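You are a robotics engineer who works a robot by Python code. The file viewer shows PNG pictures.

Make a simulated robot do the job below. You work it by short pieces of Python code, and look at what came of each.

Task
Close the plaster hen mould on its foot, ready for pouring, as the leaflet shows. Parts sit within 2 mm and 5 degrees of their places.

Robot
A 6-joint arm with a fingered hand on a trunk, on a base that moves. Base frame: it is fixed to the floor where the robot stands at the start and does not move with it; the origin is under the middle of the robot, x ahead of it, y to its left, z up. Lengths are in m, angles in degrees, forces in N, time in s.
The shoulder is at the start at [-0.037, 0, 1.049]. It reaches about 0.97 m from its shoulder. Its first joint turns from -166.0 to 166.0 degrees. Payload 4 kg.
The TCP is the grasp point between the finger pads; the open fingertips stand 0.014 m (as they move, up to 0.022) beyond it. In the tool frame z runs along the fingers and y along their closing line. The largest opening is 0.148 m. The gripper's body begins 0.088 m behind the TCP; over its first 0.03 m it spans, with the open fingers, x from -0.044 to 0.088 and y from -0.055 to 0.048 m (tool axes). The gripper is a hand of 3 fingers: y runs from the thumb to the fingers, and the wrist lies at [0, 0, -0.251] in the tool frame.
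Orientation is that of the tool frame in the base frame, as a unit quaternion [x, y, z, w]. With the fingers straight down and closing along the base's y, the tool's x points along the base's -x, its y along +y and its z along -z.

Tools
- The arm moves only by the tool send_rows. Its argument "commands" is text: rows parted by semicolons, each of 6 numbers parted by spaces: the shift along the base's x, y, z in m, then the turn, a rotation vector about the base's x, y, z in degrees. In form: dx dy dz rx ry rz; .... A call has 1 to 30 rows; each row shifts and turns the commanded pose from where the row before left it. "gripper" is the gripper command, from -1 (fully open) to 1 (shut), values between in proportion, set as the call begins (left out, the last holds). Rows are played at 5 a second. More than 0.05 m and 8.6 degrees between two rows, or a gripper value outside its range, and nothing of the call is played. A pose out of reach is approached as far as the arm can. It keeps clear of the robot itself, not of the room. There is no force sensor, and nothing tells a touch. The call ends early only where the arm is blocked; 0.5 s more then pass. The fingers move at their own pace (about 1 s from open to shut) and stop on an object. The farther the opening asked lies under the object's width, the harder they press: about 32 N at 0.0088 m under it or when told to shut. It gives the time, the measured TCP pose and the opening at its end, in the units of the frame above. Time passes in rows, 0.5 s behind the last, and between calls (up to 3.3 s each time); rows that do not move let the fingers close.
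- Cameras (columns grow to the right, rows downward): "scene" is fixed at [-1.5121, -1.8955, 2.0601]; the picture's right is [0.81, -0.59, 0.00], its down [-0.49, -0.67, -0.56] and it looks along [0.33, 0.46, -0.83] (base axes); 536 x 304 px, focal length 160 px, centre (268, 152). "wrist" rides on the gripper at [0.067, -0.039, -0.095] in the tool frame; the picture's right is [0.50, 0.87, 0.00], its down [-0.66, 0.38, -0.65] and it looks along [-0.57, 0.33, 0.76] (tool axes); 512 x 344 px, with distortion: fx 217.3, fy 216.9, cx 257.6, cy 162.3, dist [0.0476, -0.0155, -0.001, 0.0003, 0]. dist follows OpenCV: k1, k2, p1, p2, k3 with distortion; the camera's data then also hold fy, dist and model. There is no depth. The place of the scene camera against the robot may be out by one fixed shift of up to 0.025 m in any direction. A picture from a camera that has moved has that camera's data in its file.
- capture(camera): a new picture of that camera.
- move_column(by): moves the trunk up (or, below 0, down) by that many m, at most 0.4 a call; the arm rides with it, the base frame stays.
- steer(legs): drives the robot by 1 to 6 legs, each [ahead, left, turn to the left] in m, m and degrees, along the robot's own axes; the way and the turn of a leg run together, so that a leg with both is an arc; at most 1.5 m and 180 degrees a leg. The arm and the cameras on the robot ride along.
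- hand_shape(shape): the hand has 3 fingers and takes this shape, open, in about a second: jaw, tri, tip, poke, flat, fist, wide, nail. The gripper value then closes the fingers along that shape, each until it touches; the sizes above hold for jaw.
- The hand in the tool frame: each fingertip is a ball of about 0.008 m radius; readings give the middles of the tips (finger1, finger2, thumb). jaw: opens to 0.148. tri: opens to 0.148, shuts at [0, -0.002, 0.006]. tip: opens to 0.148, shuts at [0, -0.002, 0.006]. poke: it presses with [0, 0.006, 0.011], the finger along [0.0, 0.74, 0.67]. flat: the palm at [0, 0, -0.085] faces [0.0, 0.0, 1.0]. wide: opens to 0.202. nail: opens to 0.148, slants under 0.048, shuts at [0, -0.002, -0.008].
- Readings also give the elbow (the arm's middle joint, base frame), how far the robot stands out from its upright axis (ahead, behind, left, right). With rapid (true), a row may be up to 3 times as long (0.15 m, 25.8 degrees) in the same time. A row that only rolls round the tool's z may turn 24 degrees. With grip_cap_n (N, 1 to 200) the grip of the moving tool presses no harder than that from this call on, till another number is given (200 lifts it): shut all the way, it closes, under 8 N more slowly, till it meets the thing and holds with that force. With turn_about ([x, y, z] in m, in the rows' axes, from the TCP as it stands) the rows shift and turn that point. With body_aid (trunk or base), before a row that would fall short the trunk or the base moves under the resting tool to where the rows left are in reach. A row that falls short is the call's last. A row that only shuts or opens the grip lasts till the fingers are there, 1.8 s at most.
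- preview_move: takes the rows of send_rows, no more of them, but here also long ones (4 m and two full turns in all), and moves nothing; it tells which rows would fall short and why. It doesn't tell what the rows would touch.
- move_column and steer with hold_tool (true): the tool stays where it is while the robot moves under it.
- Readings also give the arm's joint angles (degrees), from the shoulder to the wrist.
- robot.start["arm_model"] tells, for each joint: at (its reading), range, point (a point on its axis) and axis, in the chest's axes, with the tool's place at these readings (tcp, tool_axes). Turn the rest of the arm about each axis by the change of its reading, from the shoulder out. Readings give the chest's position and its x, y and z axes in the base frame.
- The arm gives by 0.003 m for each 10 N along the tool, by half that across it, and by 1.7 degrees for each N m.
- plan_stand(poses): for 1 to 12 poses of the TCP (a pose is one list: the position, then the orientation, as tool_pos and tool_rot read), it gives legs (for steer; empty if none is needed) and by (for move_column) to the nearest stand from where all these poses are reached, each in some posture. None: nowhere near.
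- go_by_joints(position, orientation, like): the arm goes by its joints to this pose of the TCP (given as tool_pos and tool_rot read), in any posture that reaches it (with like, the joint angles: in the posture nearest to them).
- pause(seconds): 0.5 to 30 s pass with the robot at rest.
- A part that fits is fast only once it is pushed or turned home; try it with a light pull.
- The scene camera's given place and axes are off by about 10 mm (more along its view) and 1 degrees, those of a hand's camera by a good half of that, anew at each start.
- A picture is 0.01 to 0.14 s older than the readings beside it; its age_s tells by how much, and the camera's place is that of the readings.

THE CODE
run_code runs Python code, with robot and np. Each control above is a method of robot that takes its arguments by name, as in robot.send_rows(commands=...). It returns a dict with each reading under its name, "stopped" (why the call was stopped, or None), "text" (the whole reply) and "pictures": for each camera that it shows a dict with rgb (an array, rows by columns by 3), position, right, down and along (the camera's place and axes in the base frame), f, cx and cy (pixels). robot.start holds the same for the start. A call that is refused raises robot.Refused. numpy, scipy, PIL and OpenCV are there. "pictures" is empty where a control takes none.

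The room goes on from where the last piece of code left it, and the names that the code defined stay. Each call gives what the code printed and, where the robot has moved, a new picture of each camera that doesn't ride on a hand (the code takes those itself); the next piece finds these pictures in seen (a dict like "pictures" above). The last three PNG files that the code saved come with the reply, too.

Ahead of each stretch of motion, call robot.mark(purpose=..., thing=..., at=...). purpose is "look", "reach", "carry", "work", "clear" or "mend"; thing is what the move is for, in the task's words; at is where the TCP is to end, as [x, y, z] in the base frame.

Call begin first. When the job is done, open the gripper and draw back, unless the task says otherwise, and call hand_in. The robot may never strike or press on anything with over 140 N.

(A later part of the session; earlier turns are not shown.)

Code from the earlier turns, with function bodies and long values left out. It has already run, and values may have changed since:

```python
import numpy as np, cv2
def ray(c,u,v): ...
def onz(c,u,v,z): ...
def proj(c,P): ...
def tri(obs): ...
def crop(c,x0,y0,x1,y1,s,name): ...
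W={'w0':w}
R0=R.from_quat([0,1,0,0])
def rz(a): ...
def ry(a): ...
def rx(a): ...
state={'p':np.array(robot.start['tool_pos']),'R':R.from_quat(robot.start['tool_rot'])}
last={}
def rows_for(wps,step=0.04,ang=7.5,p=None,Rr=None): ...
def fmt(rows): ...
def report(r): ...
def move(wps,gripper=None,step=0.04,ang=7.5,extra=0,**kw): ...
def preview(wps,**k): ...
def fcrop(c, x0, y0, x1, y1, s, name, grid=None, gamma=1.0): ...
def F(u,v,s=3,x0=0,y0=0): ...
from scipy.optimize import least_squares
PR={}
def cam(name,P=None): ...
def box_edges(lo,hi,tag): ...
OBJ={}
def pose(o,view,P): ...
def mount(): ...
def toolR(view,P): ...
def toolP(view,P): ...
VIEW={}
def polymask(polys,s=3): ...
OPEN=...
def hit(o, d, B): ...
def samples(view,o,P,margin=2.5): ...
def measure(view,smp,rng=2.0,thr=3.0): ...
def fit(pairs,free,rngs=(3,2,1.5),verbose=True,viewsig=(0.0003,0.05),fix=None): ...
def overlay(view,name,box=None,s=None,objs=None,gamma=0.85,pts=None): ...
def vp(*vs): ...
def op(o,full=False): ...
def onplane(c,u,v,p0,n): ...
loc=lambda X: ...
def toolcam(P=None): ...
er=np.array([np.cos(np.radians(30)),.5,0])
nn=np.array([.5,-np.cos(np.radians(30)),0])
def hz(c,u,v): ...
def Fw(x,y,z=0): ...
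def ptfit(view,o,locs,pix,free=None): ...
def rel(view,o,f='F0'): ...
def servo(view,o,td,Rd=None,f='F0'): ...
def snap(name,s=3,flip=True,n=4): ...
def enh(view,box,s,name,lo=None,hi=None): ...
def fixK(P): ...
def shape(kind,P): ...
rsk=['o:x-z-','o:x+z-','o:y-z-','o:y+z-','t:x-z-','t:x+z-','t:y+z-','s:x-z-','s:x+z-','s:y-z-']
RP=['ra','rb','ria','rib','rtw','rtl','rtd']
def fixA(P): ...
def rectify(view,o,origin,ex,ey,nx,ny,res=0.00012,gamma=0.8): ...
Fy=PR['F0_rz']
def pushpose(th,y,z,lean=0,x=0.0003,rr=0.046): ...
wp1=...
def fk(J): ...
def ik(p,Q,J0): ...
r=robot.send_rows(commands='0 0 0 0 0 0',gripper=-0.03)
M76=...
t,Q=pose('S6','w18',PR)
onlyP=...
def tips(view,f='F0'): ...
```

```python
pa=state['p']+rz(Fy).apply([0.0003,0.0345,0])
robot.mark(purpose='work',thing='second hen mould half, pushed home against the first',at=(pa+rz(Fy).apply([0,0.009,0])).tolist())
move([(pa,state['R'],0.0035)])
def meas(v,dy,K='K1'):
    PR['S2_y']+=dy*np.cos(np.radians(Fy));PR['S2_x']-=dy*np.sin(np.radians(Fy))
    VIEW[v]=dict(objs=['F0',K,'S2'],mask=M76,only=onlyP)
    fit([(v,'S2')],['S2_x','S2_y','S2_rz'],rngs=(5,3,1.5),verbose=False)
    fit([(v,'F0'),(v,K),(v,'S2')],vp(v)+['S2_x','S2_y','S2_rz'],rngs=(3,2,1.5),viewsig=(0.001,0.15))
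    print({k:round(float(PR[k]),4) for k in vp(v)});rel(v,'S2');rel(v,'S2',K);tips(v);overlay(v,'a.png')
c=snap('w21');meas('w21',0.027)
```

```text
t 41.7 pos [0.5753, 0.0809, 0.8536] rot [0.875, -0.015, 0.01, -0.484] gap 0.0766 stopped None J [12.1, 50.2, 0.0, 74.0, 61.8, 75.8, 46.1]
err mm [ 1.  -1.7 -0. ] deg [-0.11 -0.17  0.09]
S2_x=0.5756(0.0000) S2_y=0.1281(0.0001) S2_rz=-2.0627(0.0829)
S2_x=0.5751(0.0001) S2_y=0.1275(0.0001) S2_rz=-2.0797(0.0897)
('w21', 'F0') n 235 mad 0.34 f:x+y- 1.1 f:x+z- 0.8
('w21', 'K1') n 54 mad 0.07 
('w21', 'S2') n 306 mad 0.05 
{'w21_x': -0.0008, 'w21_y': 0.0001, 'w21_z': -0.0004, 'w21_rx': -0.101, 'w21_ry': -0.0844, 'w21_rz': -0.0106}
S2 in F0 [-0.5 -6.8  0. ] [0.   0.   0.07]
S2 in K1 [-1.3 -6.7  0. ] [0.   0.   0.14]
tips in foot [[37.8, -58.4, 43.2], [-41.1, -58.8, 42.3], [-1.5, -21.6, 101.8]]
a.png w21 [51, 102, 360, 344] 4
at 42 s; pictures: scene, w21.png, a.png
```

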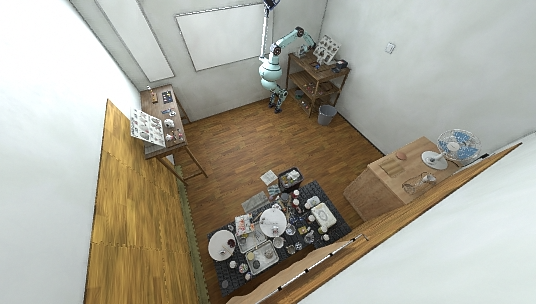

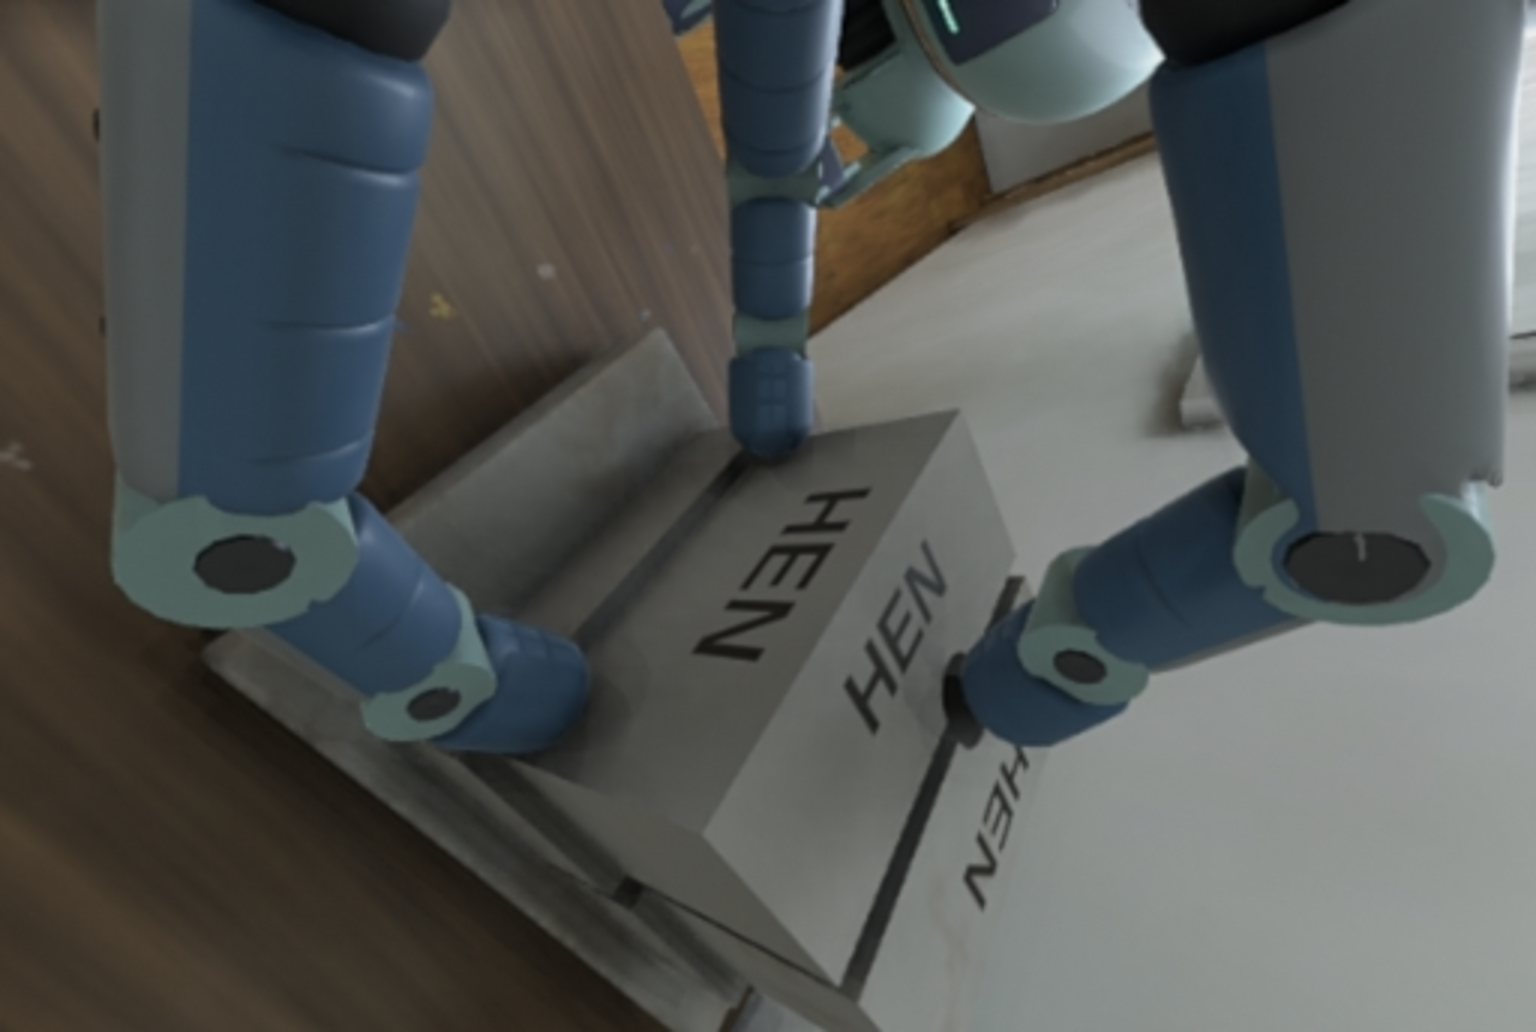

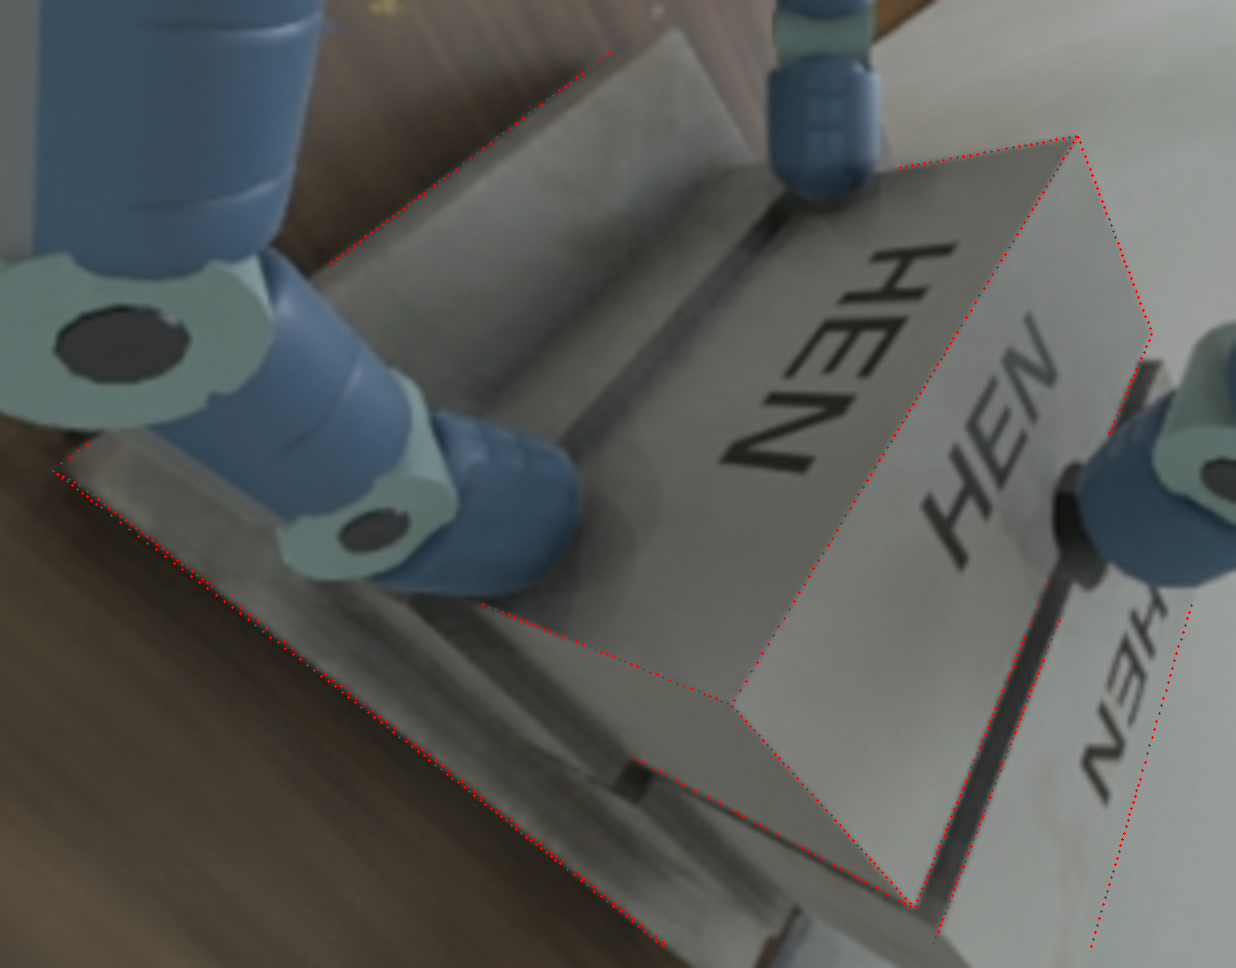

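```python
pa=state['p']+rz(Fy).apply([0.0007,0.0070,0])
move([(pa,state['R'],0.0015)])
c=snap('w22');meas('w22',0.0065)
```

```text
t 43.2 pos [0.5769, 0.089, 0.8551] rot [0.875, -0.015, 0.01, -0.484] gap 0.0766 stopped None J [11.5, 50.1, 0.0, 74.1, 62.1, 75.3, 46.4]
err mm [ 1.7 -0.6  1.5] deg [-0.11 -0.17  0.09]
S2_x=0.5771(0.0001) S2_y=0.1333(0.0001) S2_rz=-2.2262(0.0797)
S2_x=0.5759(0.0002) S2_y=0.1342(0.0002) S2_rz=-2.1798(0.1206)
('w22', 'F0') n 205 mad 0.14 f:x+y- -1.2 f:x+z+ -1.2
('w22', 'K1') n 28 mad 0.53 u:x-z+ 0.8 u:y-z+ 0.5
('w22', 'S2') n 218 mad 0.06 u:y+z+ 0.6
{'w22_x': -0.0011, 'w22_y': 0.001, 'w22_z': 0.0, 'w22_rx': -0.015, 'w22_ry': 0.0219, 'w22_rz': 0.0559}
S2 in F0 [ 0.1 -0.   0. ] [ 0.    0.   -0.03]
S2 in K1 [-0.7  0.   0. ] [0.   0.   0.04]
tips in foot [[39.3, -51.3, 43.5], [-39.6, -51.9, 42.7], [-0.1, -14.7, 102.3]]
a.png w22 [43, 95, 355, 344] 4
at 43 s; pictures: scene, w22.png, a.png
```

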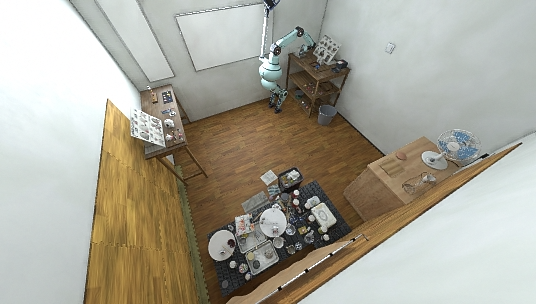

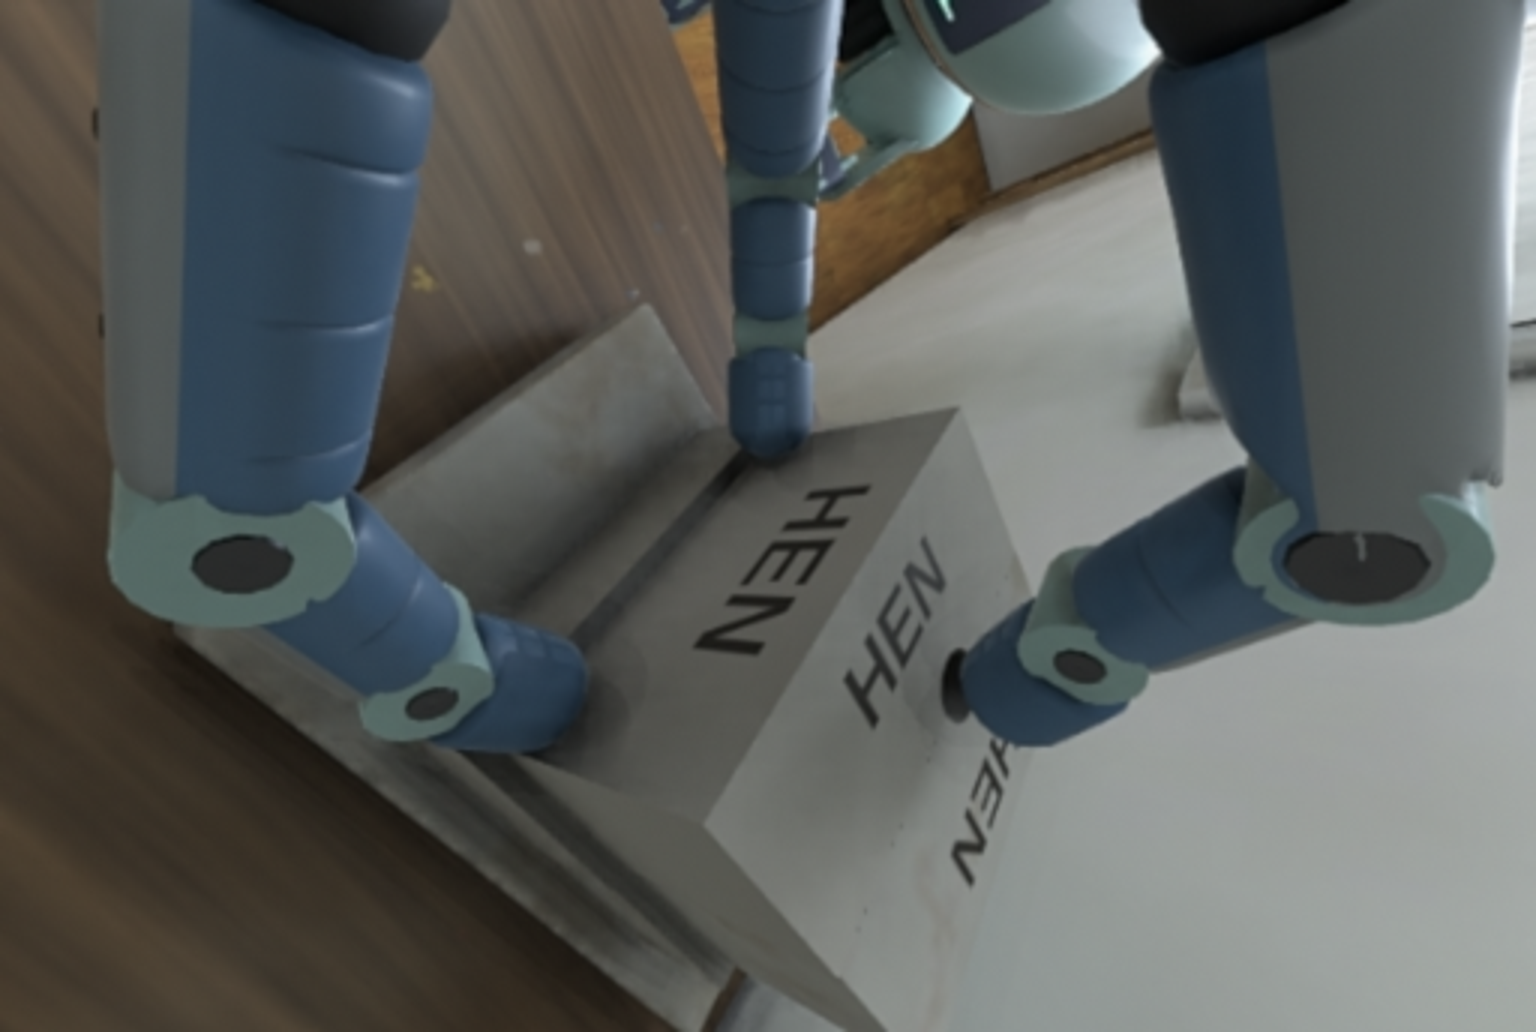

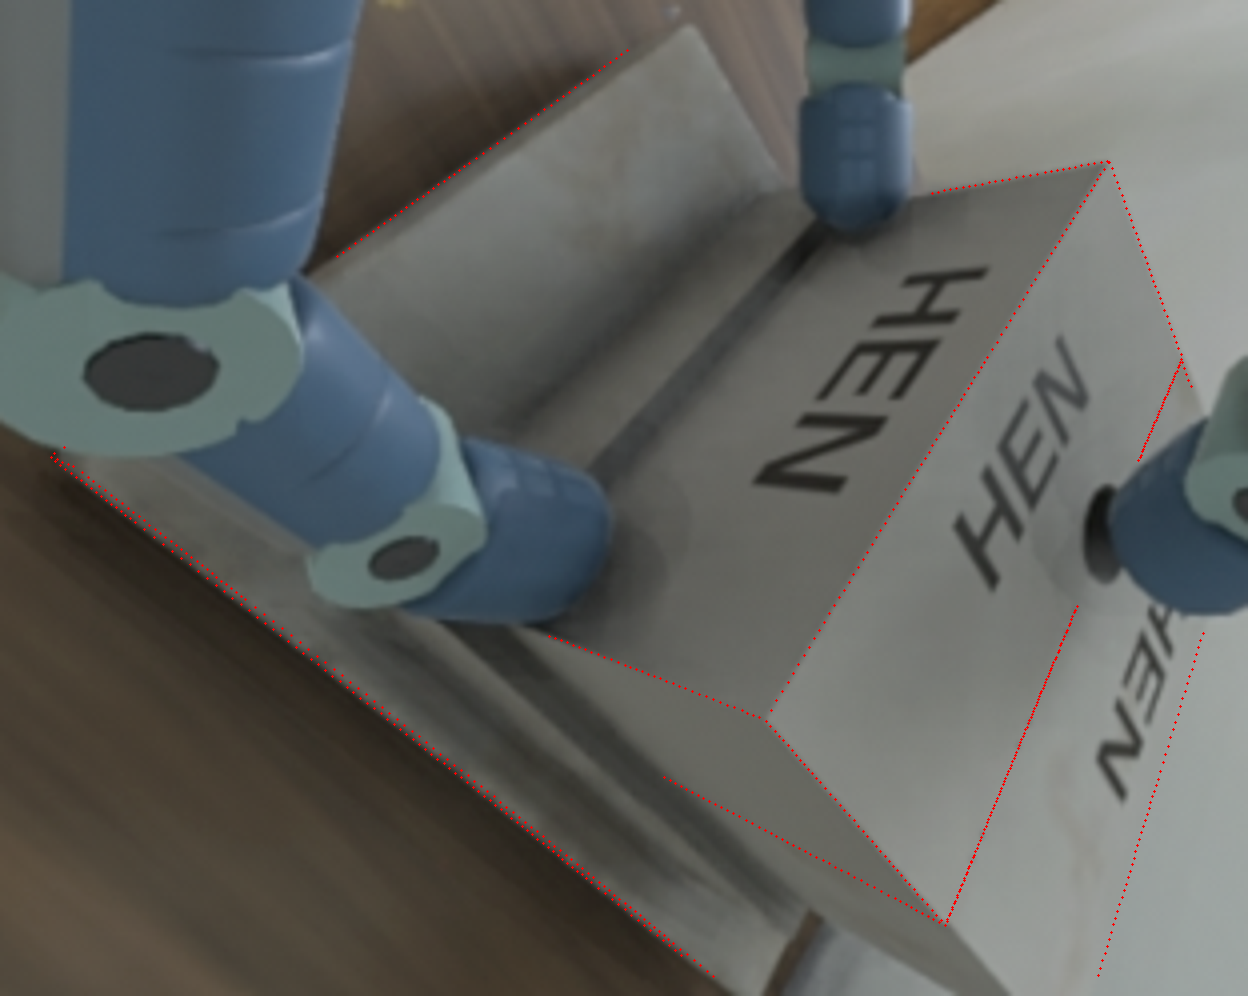

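```python
tc=toolcam()
# thumb side plane x=+hw ; finger1 side plane
for hw in(0.009,0.0105):
  print('hw',hw)
  for nm,(u,v) in dict(c=(196,563),inner=(316,555),outer=(52,560),bot=(190,630),dc=(256,765),din=(337,745),dout=(165,770),link=(330,640),link2=(330,690),tipin=(373,775),tipbot=(280,872)).items():
    X=onplane(tc,*F(u,v),nn*hw,nn);print(' f1',nm,'r %.4f z %.4f'%(X@er,X[2]),end=';')
  print()
  for nm,(u,v) in dict(c=(1377,566),inner=(1250,560),outer=(1518,550),bot=(1380,626),dc=(1311,763),din=(1228,745)).items():
    X=onplane(tc,*F(u,v),[hw,0,0],np.array([1,0,0]));print(' th',nm,X.round(4)[1:],end=';')
  print()
# funnel rim: fit circle from three views
def circle(c,r,n=200): a=np.linspace(0,2*np.pi,n);return np.array(c)+r*np.c_[np.cos(a),np.sin(a),0*a]
rim={'w12':[(980,497),(1030,471),(1082,517),(1040,544),(995,523),(1060,482),(998,476)],'w13':[(840,545),(897,497),(962,548),(905,593),(860,578),(940,510),(860,506)],'w14':[(988,395),(1060,341),(1159,408),(1080,457),(1010,433),(1130,358),(1015,353)]}
def res(x):
    out=[]
    for v,ps in rim.items():
        uv=proj(cam(v),circle(x[:3],x[3],1500))
        out+=[np.linalg.norm(uv-np.array(F(*p)),axis=1).min() for p in ps]
    return out
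s=least_squares(res,[0.48,-0.37,0.83,0.024],x_scale=[.001]*4,diff_step=1e-3);print(s.x.round(4),s.fun.round(1))
FUN=s.x
fcrop(W['w17'],0,25,80,105,12,'a.png',gamma=0.7);fcrop(W['w14'],315,105,400,200,11,'b.png',gamma=0.7);fcrop(W['w3'],290,40,400,120,11,'c.png',gamma=0.7)
```

```text
hw 0.009
 f1 c r 0.0669 z -0.0481; f1 inner r 0.0589 z -0.0444; f1 outer r 0.0740 z -0.0530; f1 bot r 0.0715 z -0.0407; f1 dc r 0.0782 z -0.0164; f1 din r 0.0707 z -0.0133; f1 dout r 0.0840 z -0.0224; f1 link r 0.0631 z -0.0322; f1 link2 r 0.0667 z -0.0241; f1 tipin r 0.0706 z -0.0032; f1 tipbot r 0.0883 z 0.0098;
 th c [-0.0674 -0.0478]; th inner [-0.0593 -0.0437]; th outer [-0.0735 -0.0537]; th bot [-0.0716 -0.0412]; th dc [-0.079  -0.0172]; th din [-0.0718 -0.0138];
hw 0.0105
 f1 c r 0.0662 z -0.0493; f1 inner r 0.0585 z -0.0457; f1 outer r 0.0732 z -0.0541; f1 bot r 0.0707 z -0.0421; f1 dc r 0.0773 z -0.0184; f1 din r 0.0700 z -0.0154; f1 dout r 0.0829 z -0.0242; f1 link r 0.0626 z -0.0338; f1 link2 r 0.0661 z -0.0260; f1 tipin r 0.0699 z -0.0055; f1 tipbot r 0.0871 z 0.0071;
 th c [-0.0667 -0.049 ]; th inner [-0.0588 -0.045 ]; th outer [-0.0726 -0.0547]; th bot [-0.0708 -0.0425]; th dc [-0.078  -0.0191]; th din [-0.0709 -0.0158];
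[ 0.4707 -0.3683  0.8253  0.0255] [0.5 0.4 0.6 0.9 0.1 0.2 0.3 0.4 0.3 0.8 1.4 1.7 0.  0.6 0.  0.6 0.8 1.8
 0.8 1.1 0.3]
at 43 s; pictures: a.png, b.png, c.png
```

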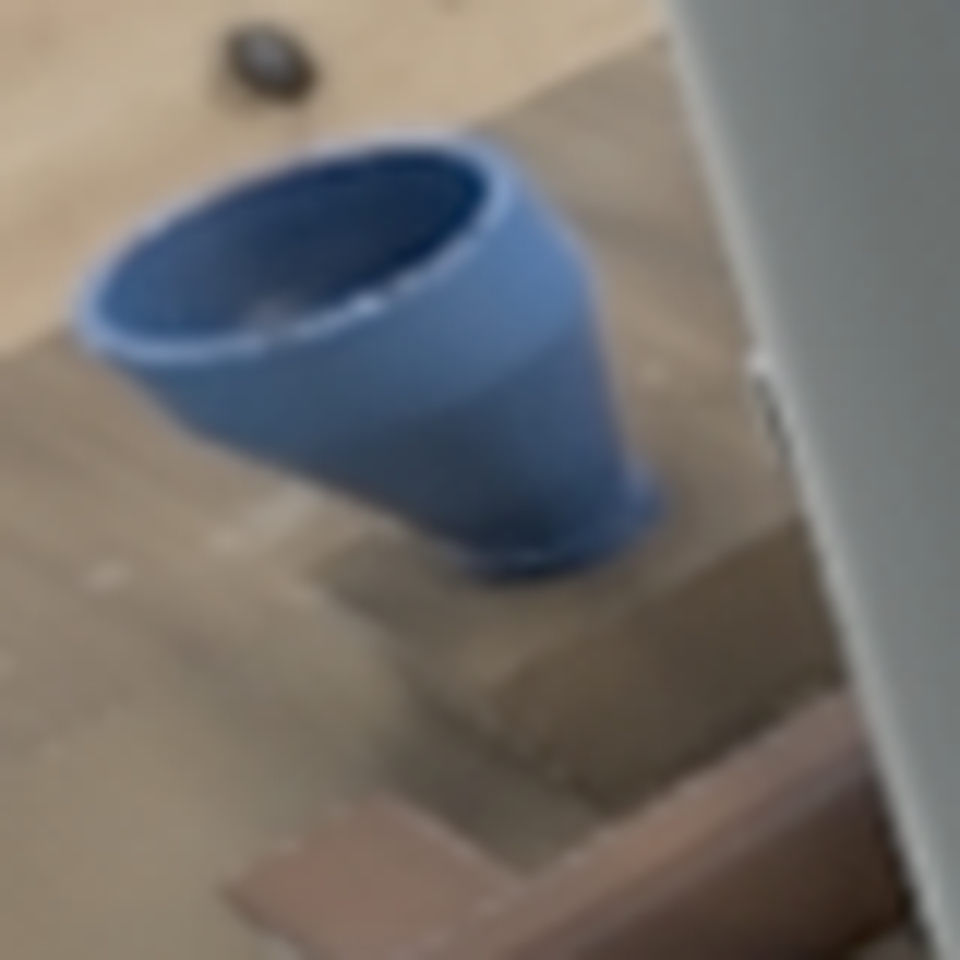

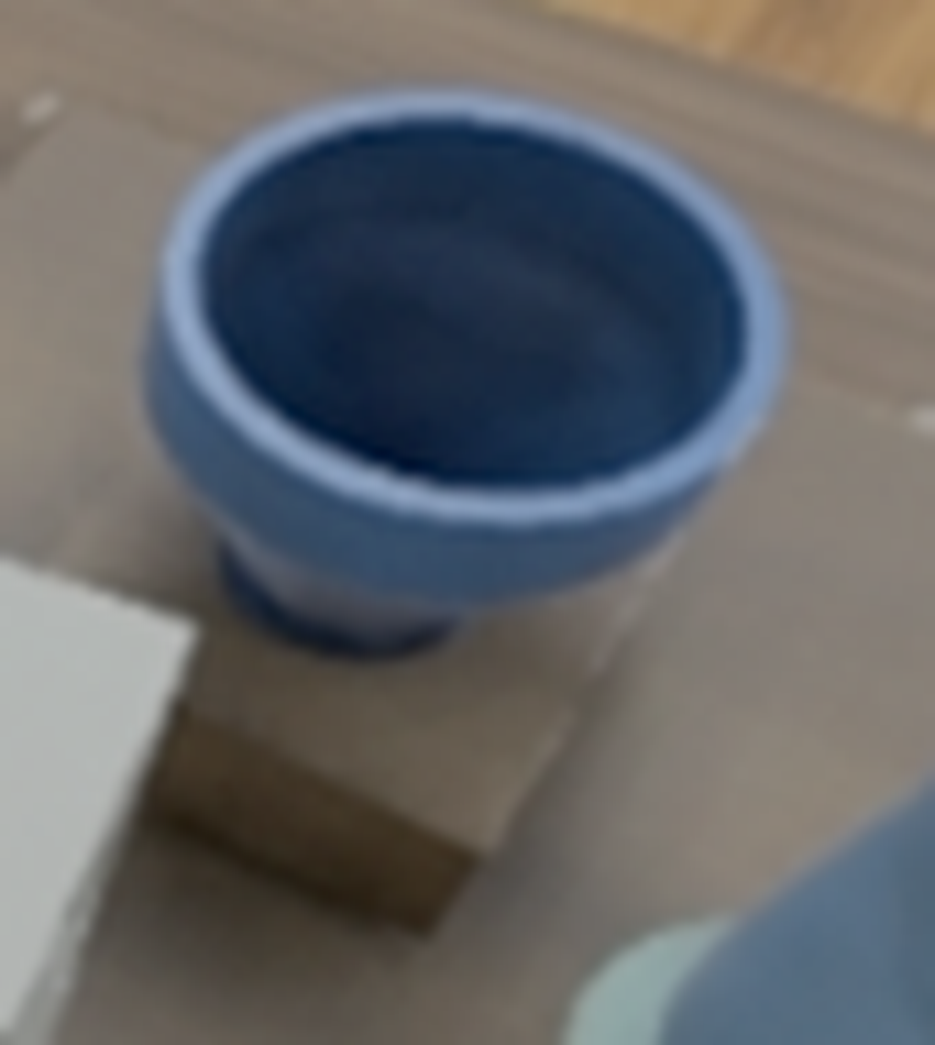

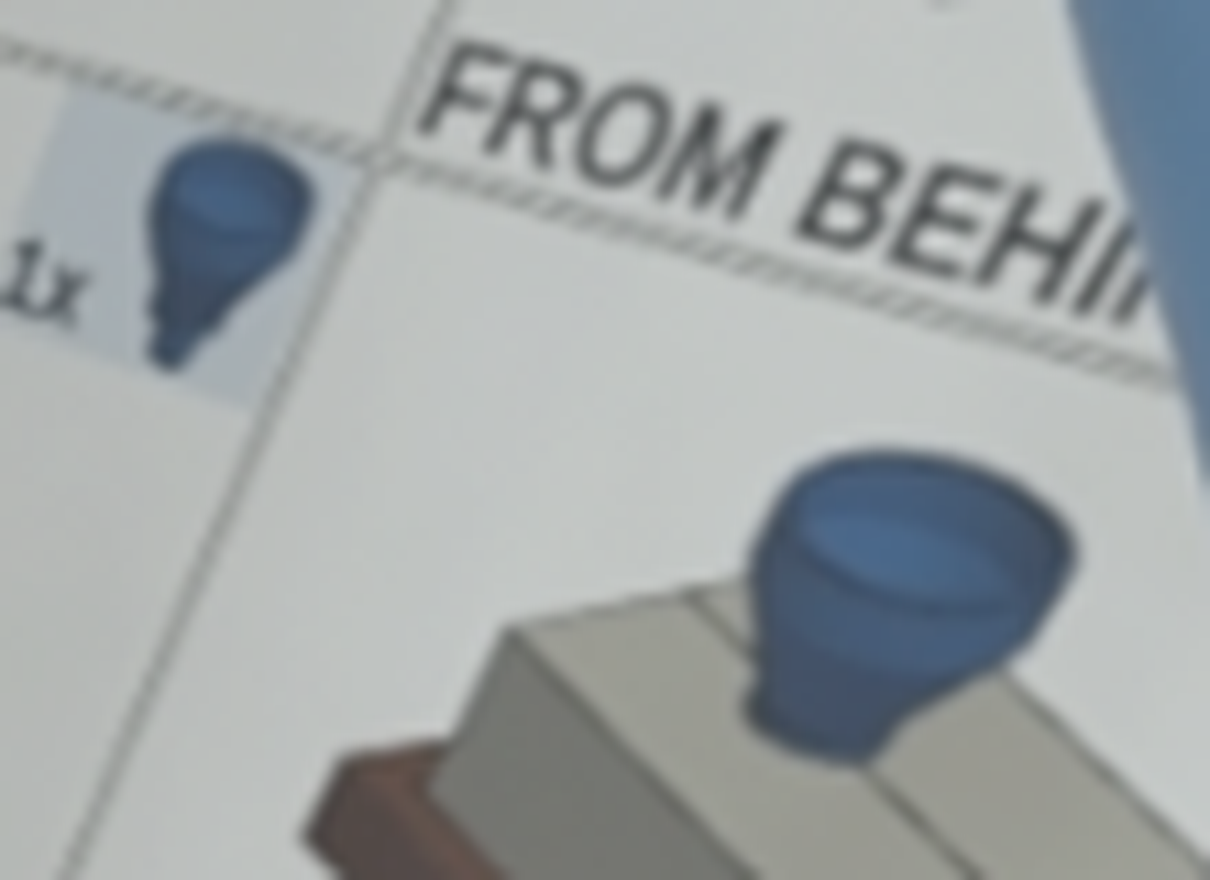

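```python
Ry=PR['R0_rz'];Ro=np.array([PR['R0_x'],PR['R0_y'],0]);QR=rz(Ry-90)*R0
gR=Ro+rz(Ry).apply([0.0005,0,0]);gR[2]=0.770+0.0125+0.006
p0=state['p'];Q0=state['R']
w_a=[(p0+rz(Fy).apply([0,-0.008,0.002]),Q0,0.009),(p0+rz(Fy).apply([0,-0.032,0.012]),Q0,0.027)]
w_b=[(np.array([0.57,-0.01,0.895]),rz(Fy)*rx(42)*rz(-165)*R0,0.03),(np.array([0.553,-0.16,0.90]),rz(Fy)*rx(12)*rz(-118)*R0,0.04),(np.array([gR[0],gR[1]+0.012,0.865]),QR,0.03),(np.array([gR[0],gR[1],0.835]),QR,0.02)]
preview(w_a+w_b+[(gR,QR)])
robot.mark(purpose='clear',thing='closed mould halves',at=w_a[-1][0].tolist())
move(w_a)
robot.mark(purpose='reach',thing='clamp ring',at=gR.tolist())
move(w_b,gripper=-1,ang=8.3)
c=snap('w23')
```

```text
every row is in reach
fingertips at the last pose, as now bent (base frame): [[0.574, -0.214, 0.782], [0.562, -0.293, 0.782], [0.5, -0.243, 0.782]]
t 44.1 pos [0.5756, 0.0581, 0.8659] rot [0.875, -0.015, 0.01, -0.484] gap 0.0763 stopped None J [14.3, 50.0, 0.0, 72.3, 60.5, 78.4, 47.0]
err mm [1.6 0.5 0.3] deg [-0.11 -0.17  0.09]
t 47.4 pos [0.5451, -0.2501, 0.8335] rot [0.76, 0.65, 0.0, 0.0] gap 0.1458 stopped None J [23.8, 44.0, 0.0, 69.6, 4.9, 57.1, -17.1]
err mm [ 0.4  0.5 -1.5] deg [ 0.    0.   -0.03]
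at 47 s; pictures: scene, w23.png
```

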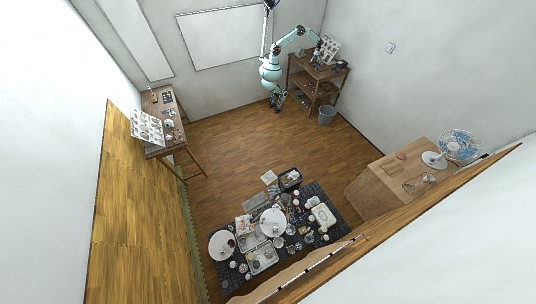

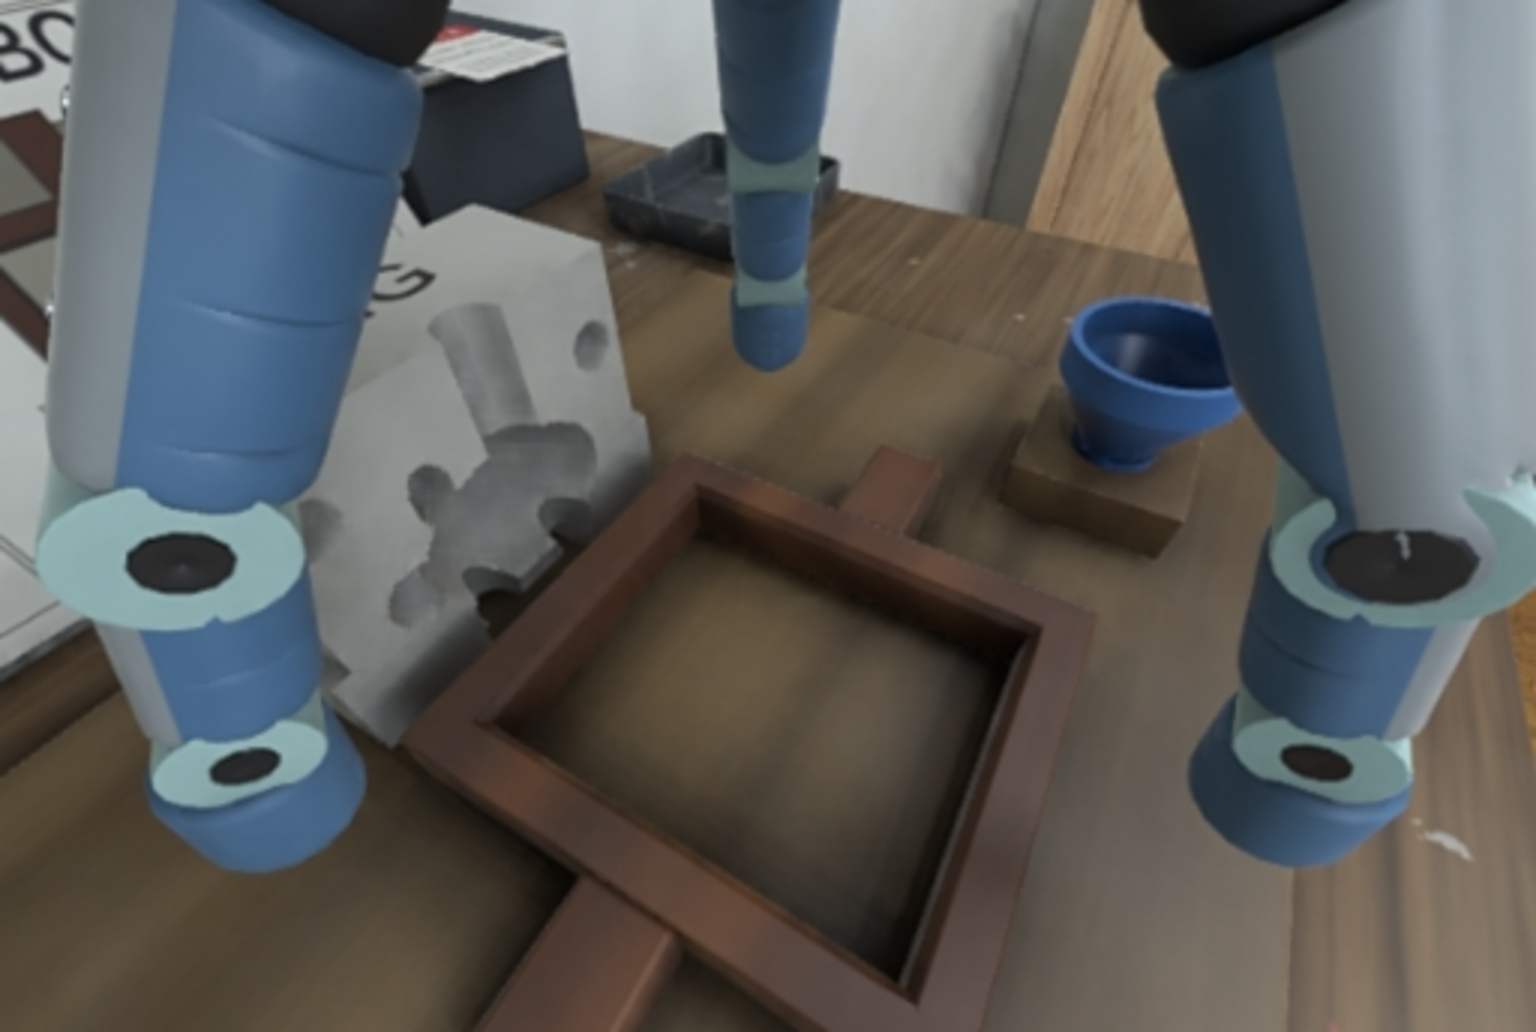

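```python
OPEN2=np.maximum(OPEN,polymask([[(45,0),(450,0),(420,130),(325,520),(335,690),(373,770),(350,840),(270,872),(180,840),(145,780),(95,620),(35,560)]]))
VIEW['w23']=dict(objs=['R0'],mask=OPEN2,skip={'R0':rsk})
fit([(v,'R0') for v in('w1','w2','w12','w13','w23')],op('R0')+RP+vp('w23','w12','w13'),rngs=(3,2,1.5),viewsig=(0.0007,0.1))
print({k:round(float(PR[k]),4) for k in vp('w23')})
VIEW['w23']['skip']={};overlay('w23','a.png',gamma=0.6);VIEW['w23']['skip']={'R0':rsk}
fcrop(W['w23'],270,180,380,344,7,'b.png',gamma=0.5)
t,Q=pose('R0','w23',PR);print(Q.inv().apply(toolP('w23',PR)+toolR('w23',PR).apply(W['w23']['tips'])-t).round(4))
```

```text
R0_x=0.5442(0.0001) R0_y=-0.2505(0.0001) R0_z=0.7703(0.0004) R0_rz=-8.9143(0.0618) ra=0.0632(0.0002) rb=0.0551(0.0001) ria=0.0528(0.0001) rib=0.0447(0.0001) rtw=0.0106(0.0001) rtl=0.0903(0.0003) rtd=0.0006(0.0003)
('w1', 'R0') n 165 mad 0.13 i:x+z+ 0.4
('w2', 'R0') n 231 mad 0.13 i:x+z+ 0.4 t:x-y+ -0.5
('w12', 'R0') n 359 mad 0.16 i:x+z+ 0.5 s:x+z+ 1.0 s:x-z+ 0.8 t:x-z+ 0.5
('w13', 'R0') n 263 mad 0.17 o:x+y- -1.3 o:x-z+ 0.5 o:y+z+ 1.0 s:x+z+ 0.7 s:x-z+ -0.8
('w23', 'R0') n 614 mad 0.19 i:x+z+ 1.0 o:x+y+ 0.5 o:x-z+ -0.8 s:x+z+ 0.4 s:y-z+ 0.6
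{'w23_x': -0.0004, 'w23_y': 0.0012, 'w23_z': 0.0, 'w23_rx': -0.0501, 'w23_ry': -0.0092, 'w23_rz': 0.0794}
a.png w23 [120, 135, 377, 344] 5
[[ 0.0419  0.0706  0.0583]
 [ 0.0419 -0.071   0.0575]
 [-0.0809 -0.      0.058 ]]
at 47 s; pictures: a.png, b.png
```

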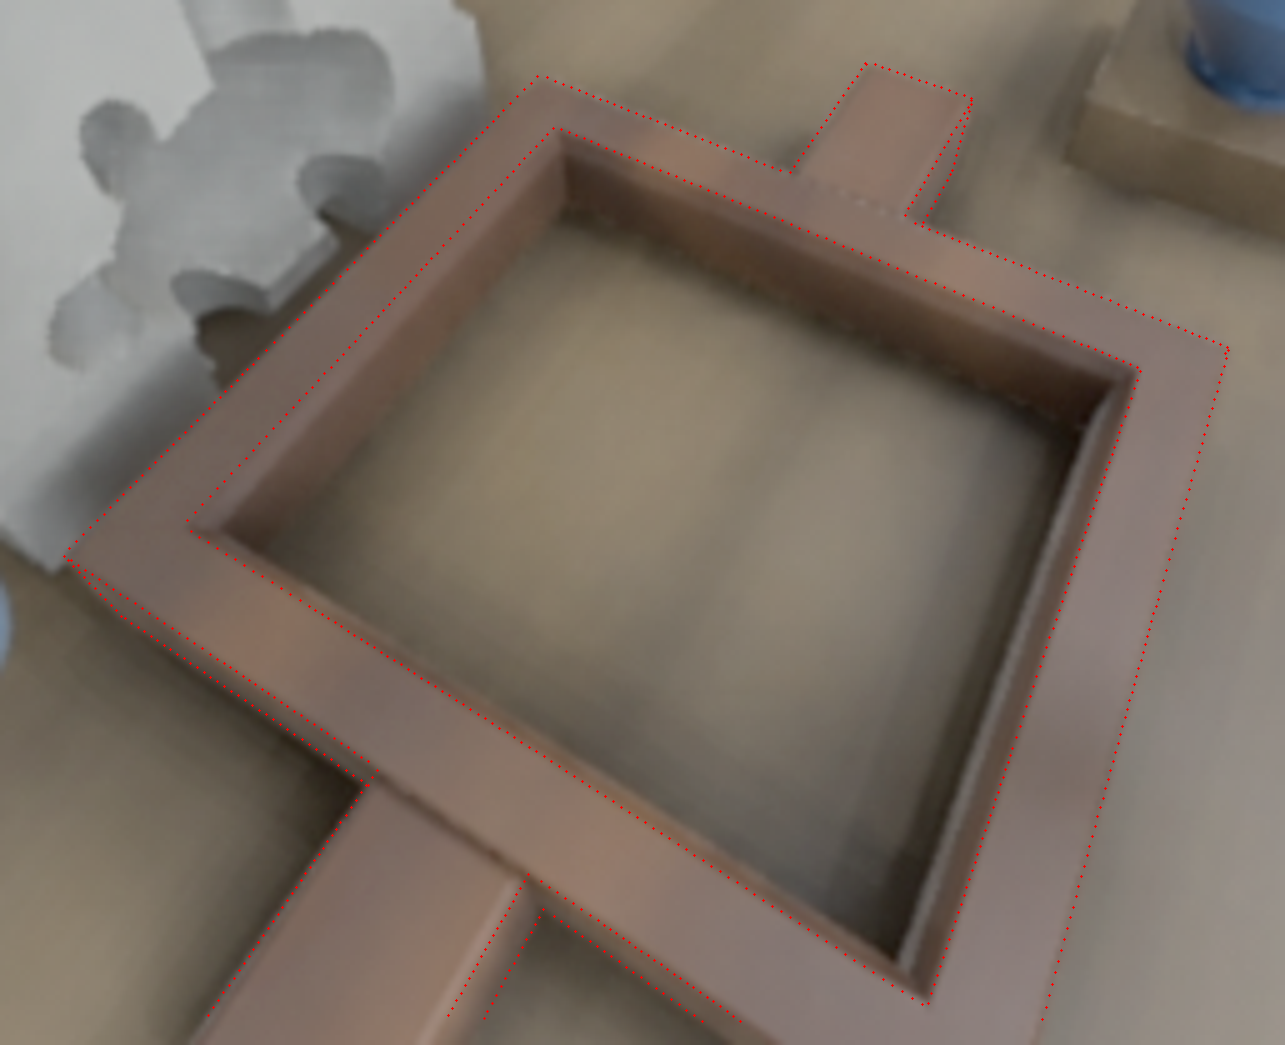

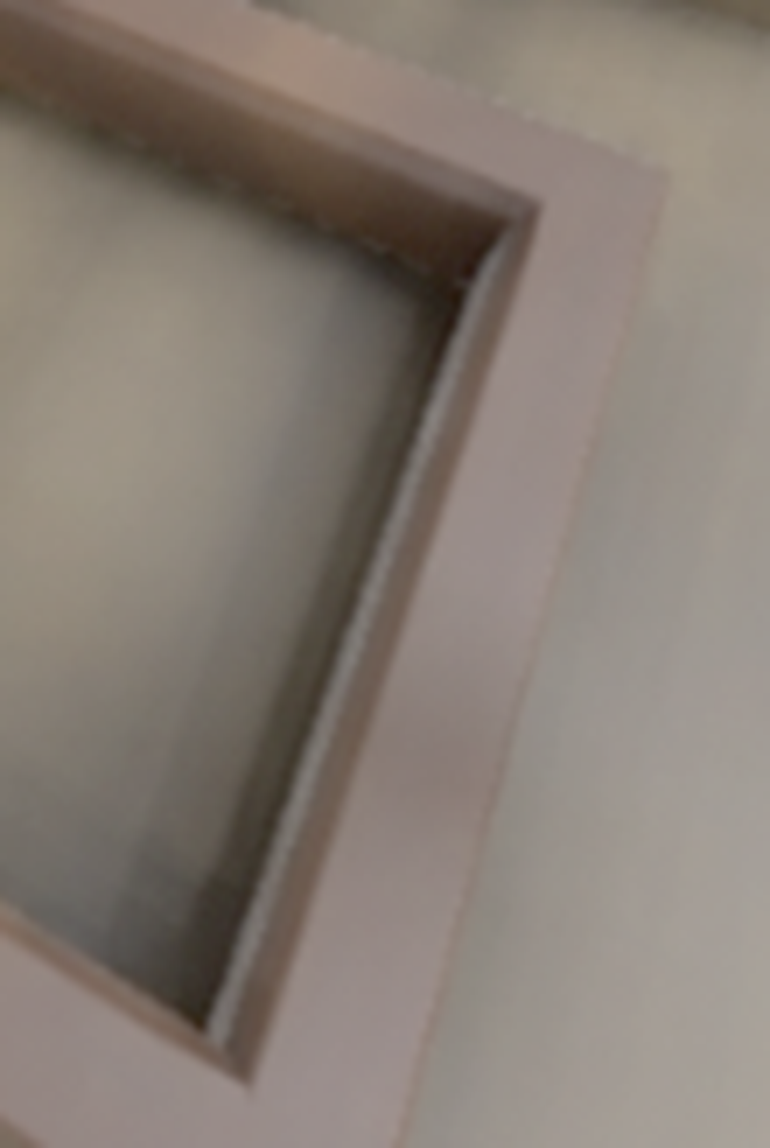

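```python
g=state['p']+rz(Ry).apply([-0.0005,0,-0.0468])
move([(g+[0,0,0.012],QR,0.018),(g,QR,0.006)])
r=robot.send_rows(commands='0 0 0 0 0 0',gripper=1,grip_cap_n=18);report(r);print(r['fingertips'])
c=snap('w24')
```

```text
t 48.7 pos [0.5451, -0.2498, 0.7888] rot [0.76, 0.65, 0.0, 0.0] gap 0.1458 stopped None J [23.5, 47.9, 0.0, 70.1, 5.1, 52.7, -17.2]
err mm [0.9 0.7 0.6] deg [ 0.    0.   -0.03]
t 50.2 pos [0.545, -0.2498, 0.7891] rot [0.76, 0.65, 0.0, 0.0] gap 0.1253 stopped None J [23.5, 47.8, 0.0, 70.1, 5.1, 52.7, -17.2]
[[0.0588, 0.0327, 0.0057], [-0.0639, 0.0336, 0.0054], [-0.0003, -0.0665, 0.0067]]
at 50 s; pictures: scene, w24.png
```

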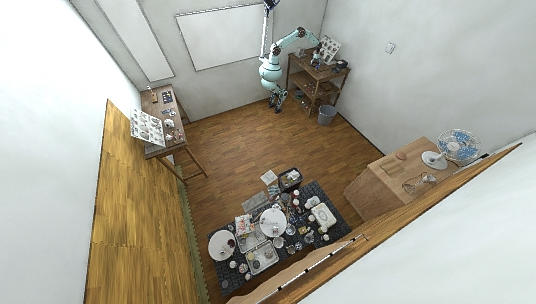

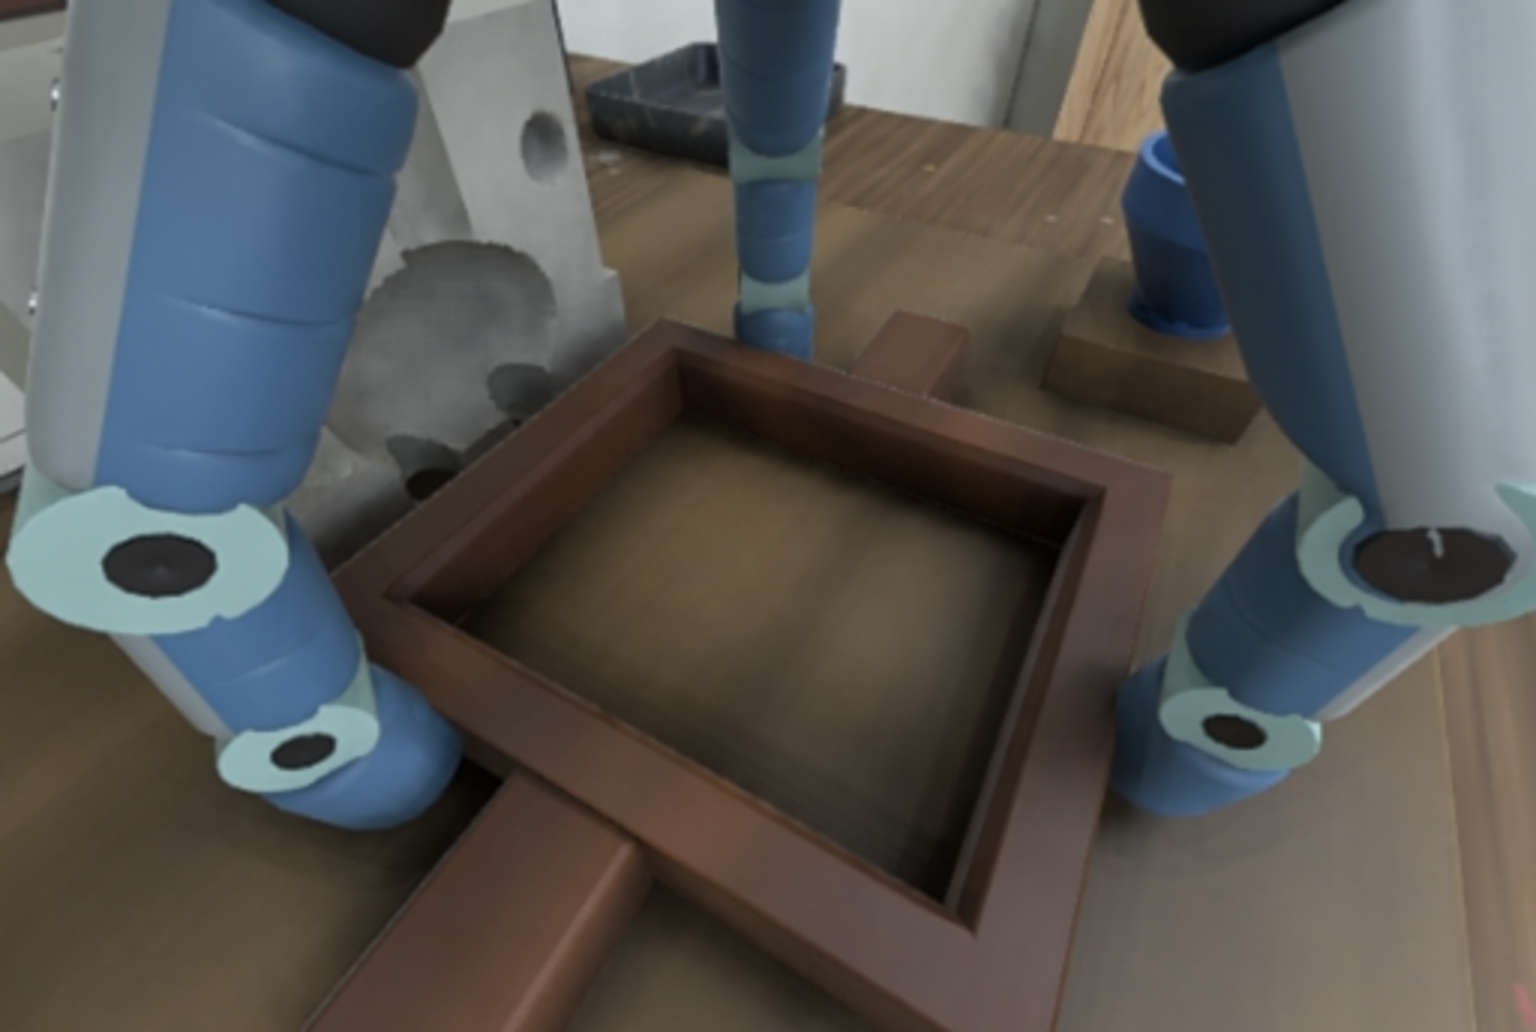

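```python
robot.mark(purpose='carry',thing='clamp ring',at=[0.574,0.136,0.836])
p0=state['p']
move([(p0+[-0.001,0,0.008],QR,0.008),(p0+[-0.008,0.003,0.045],QR,0.02)])
print(last['r']['fingertips'])
c=snap('w25')
```

```text
t 51.5 pos [0.5357, -0.2469, 0.8343] rot [0.76, 0.65, 0.0, 0.0] gap 0.1187 stopped None J [23.9, 42.5, 0.0, 72.6, 5.0, 55.5, -17.3]
err mm [-0.5  0.6  1.1] deg [ 0.    0.   -0.03]
[[0.0588, 0.0315, 0.0064], [-0.0622, 0.033, 0.0066], [0.0005, -0.0582, 0.0076]]
at 51 s; pictures: scene, w25.png
```

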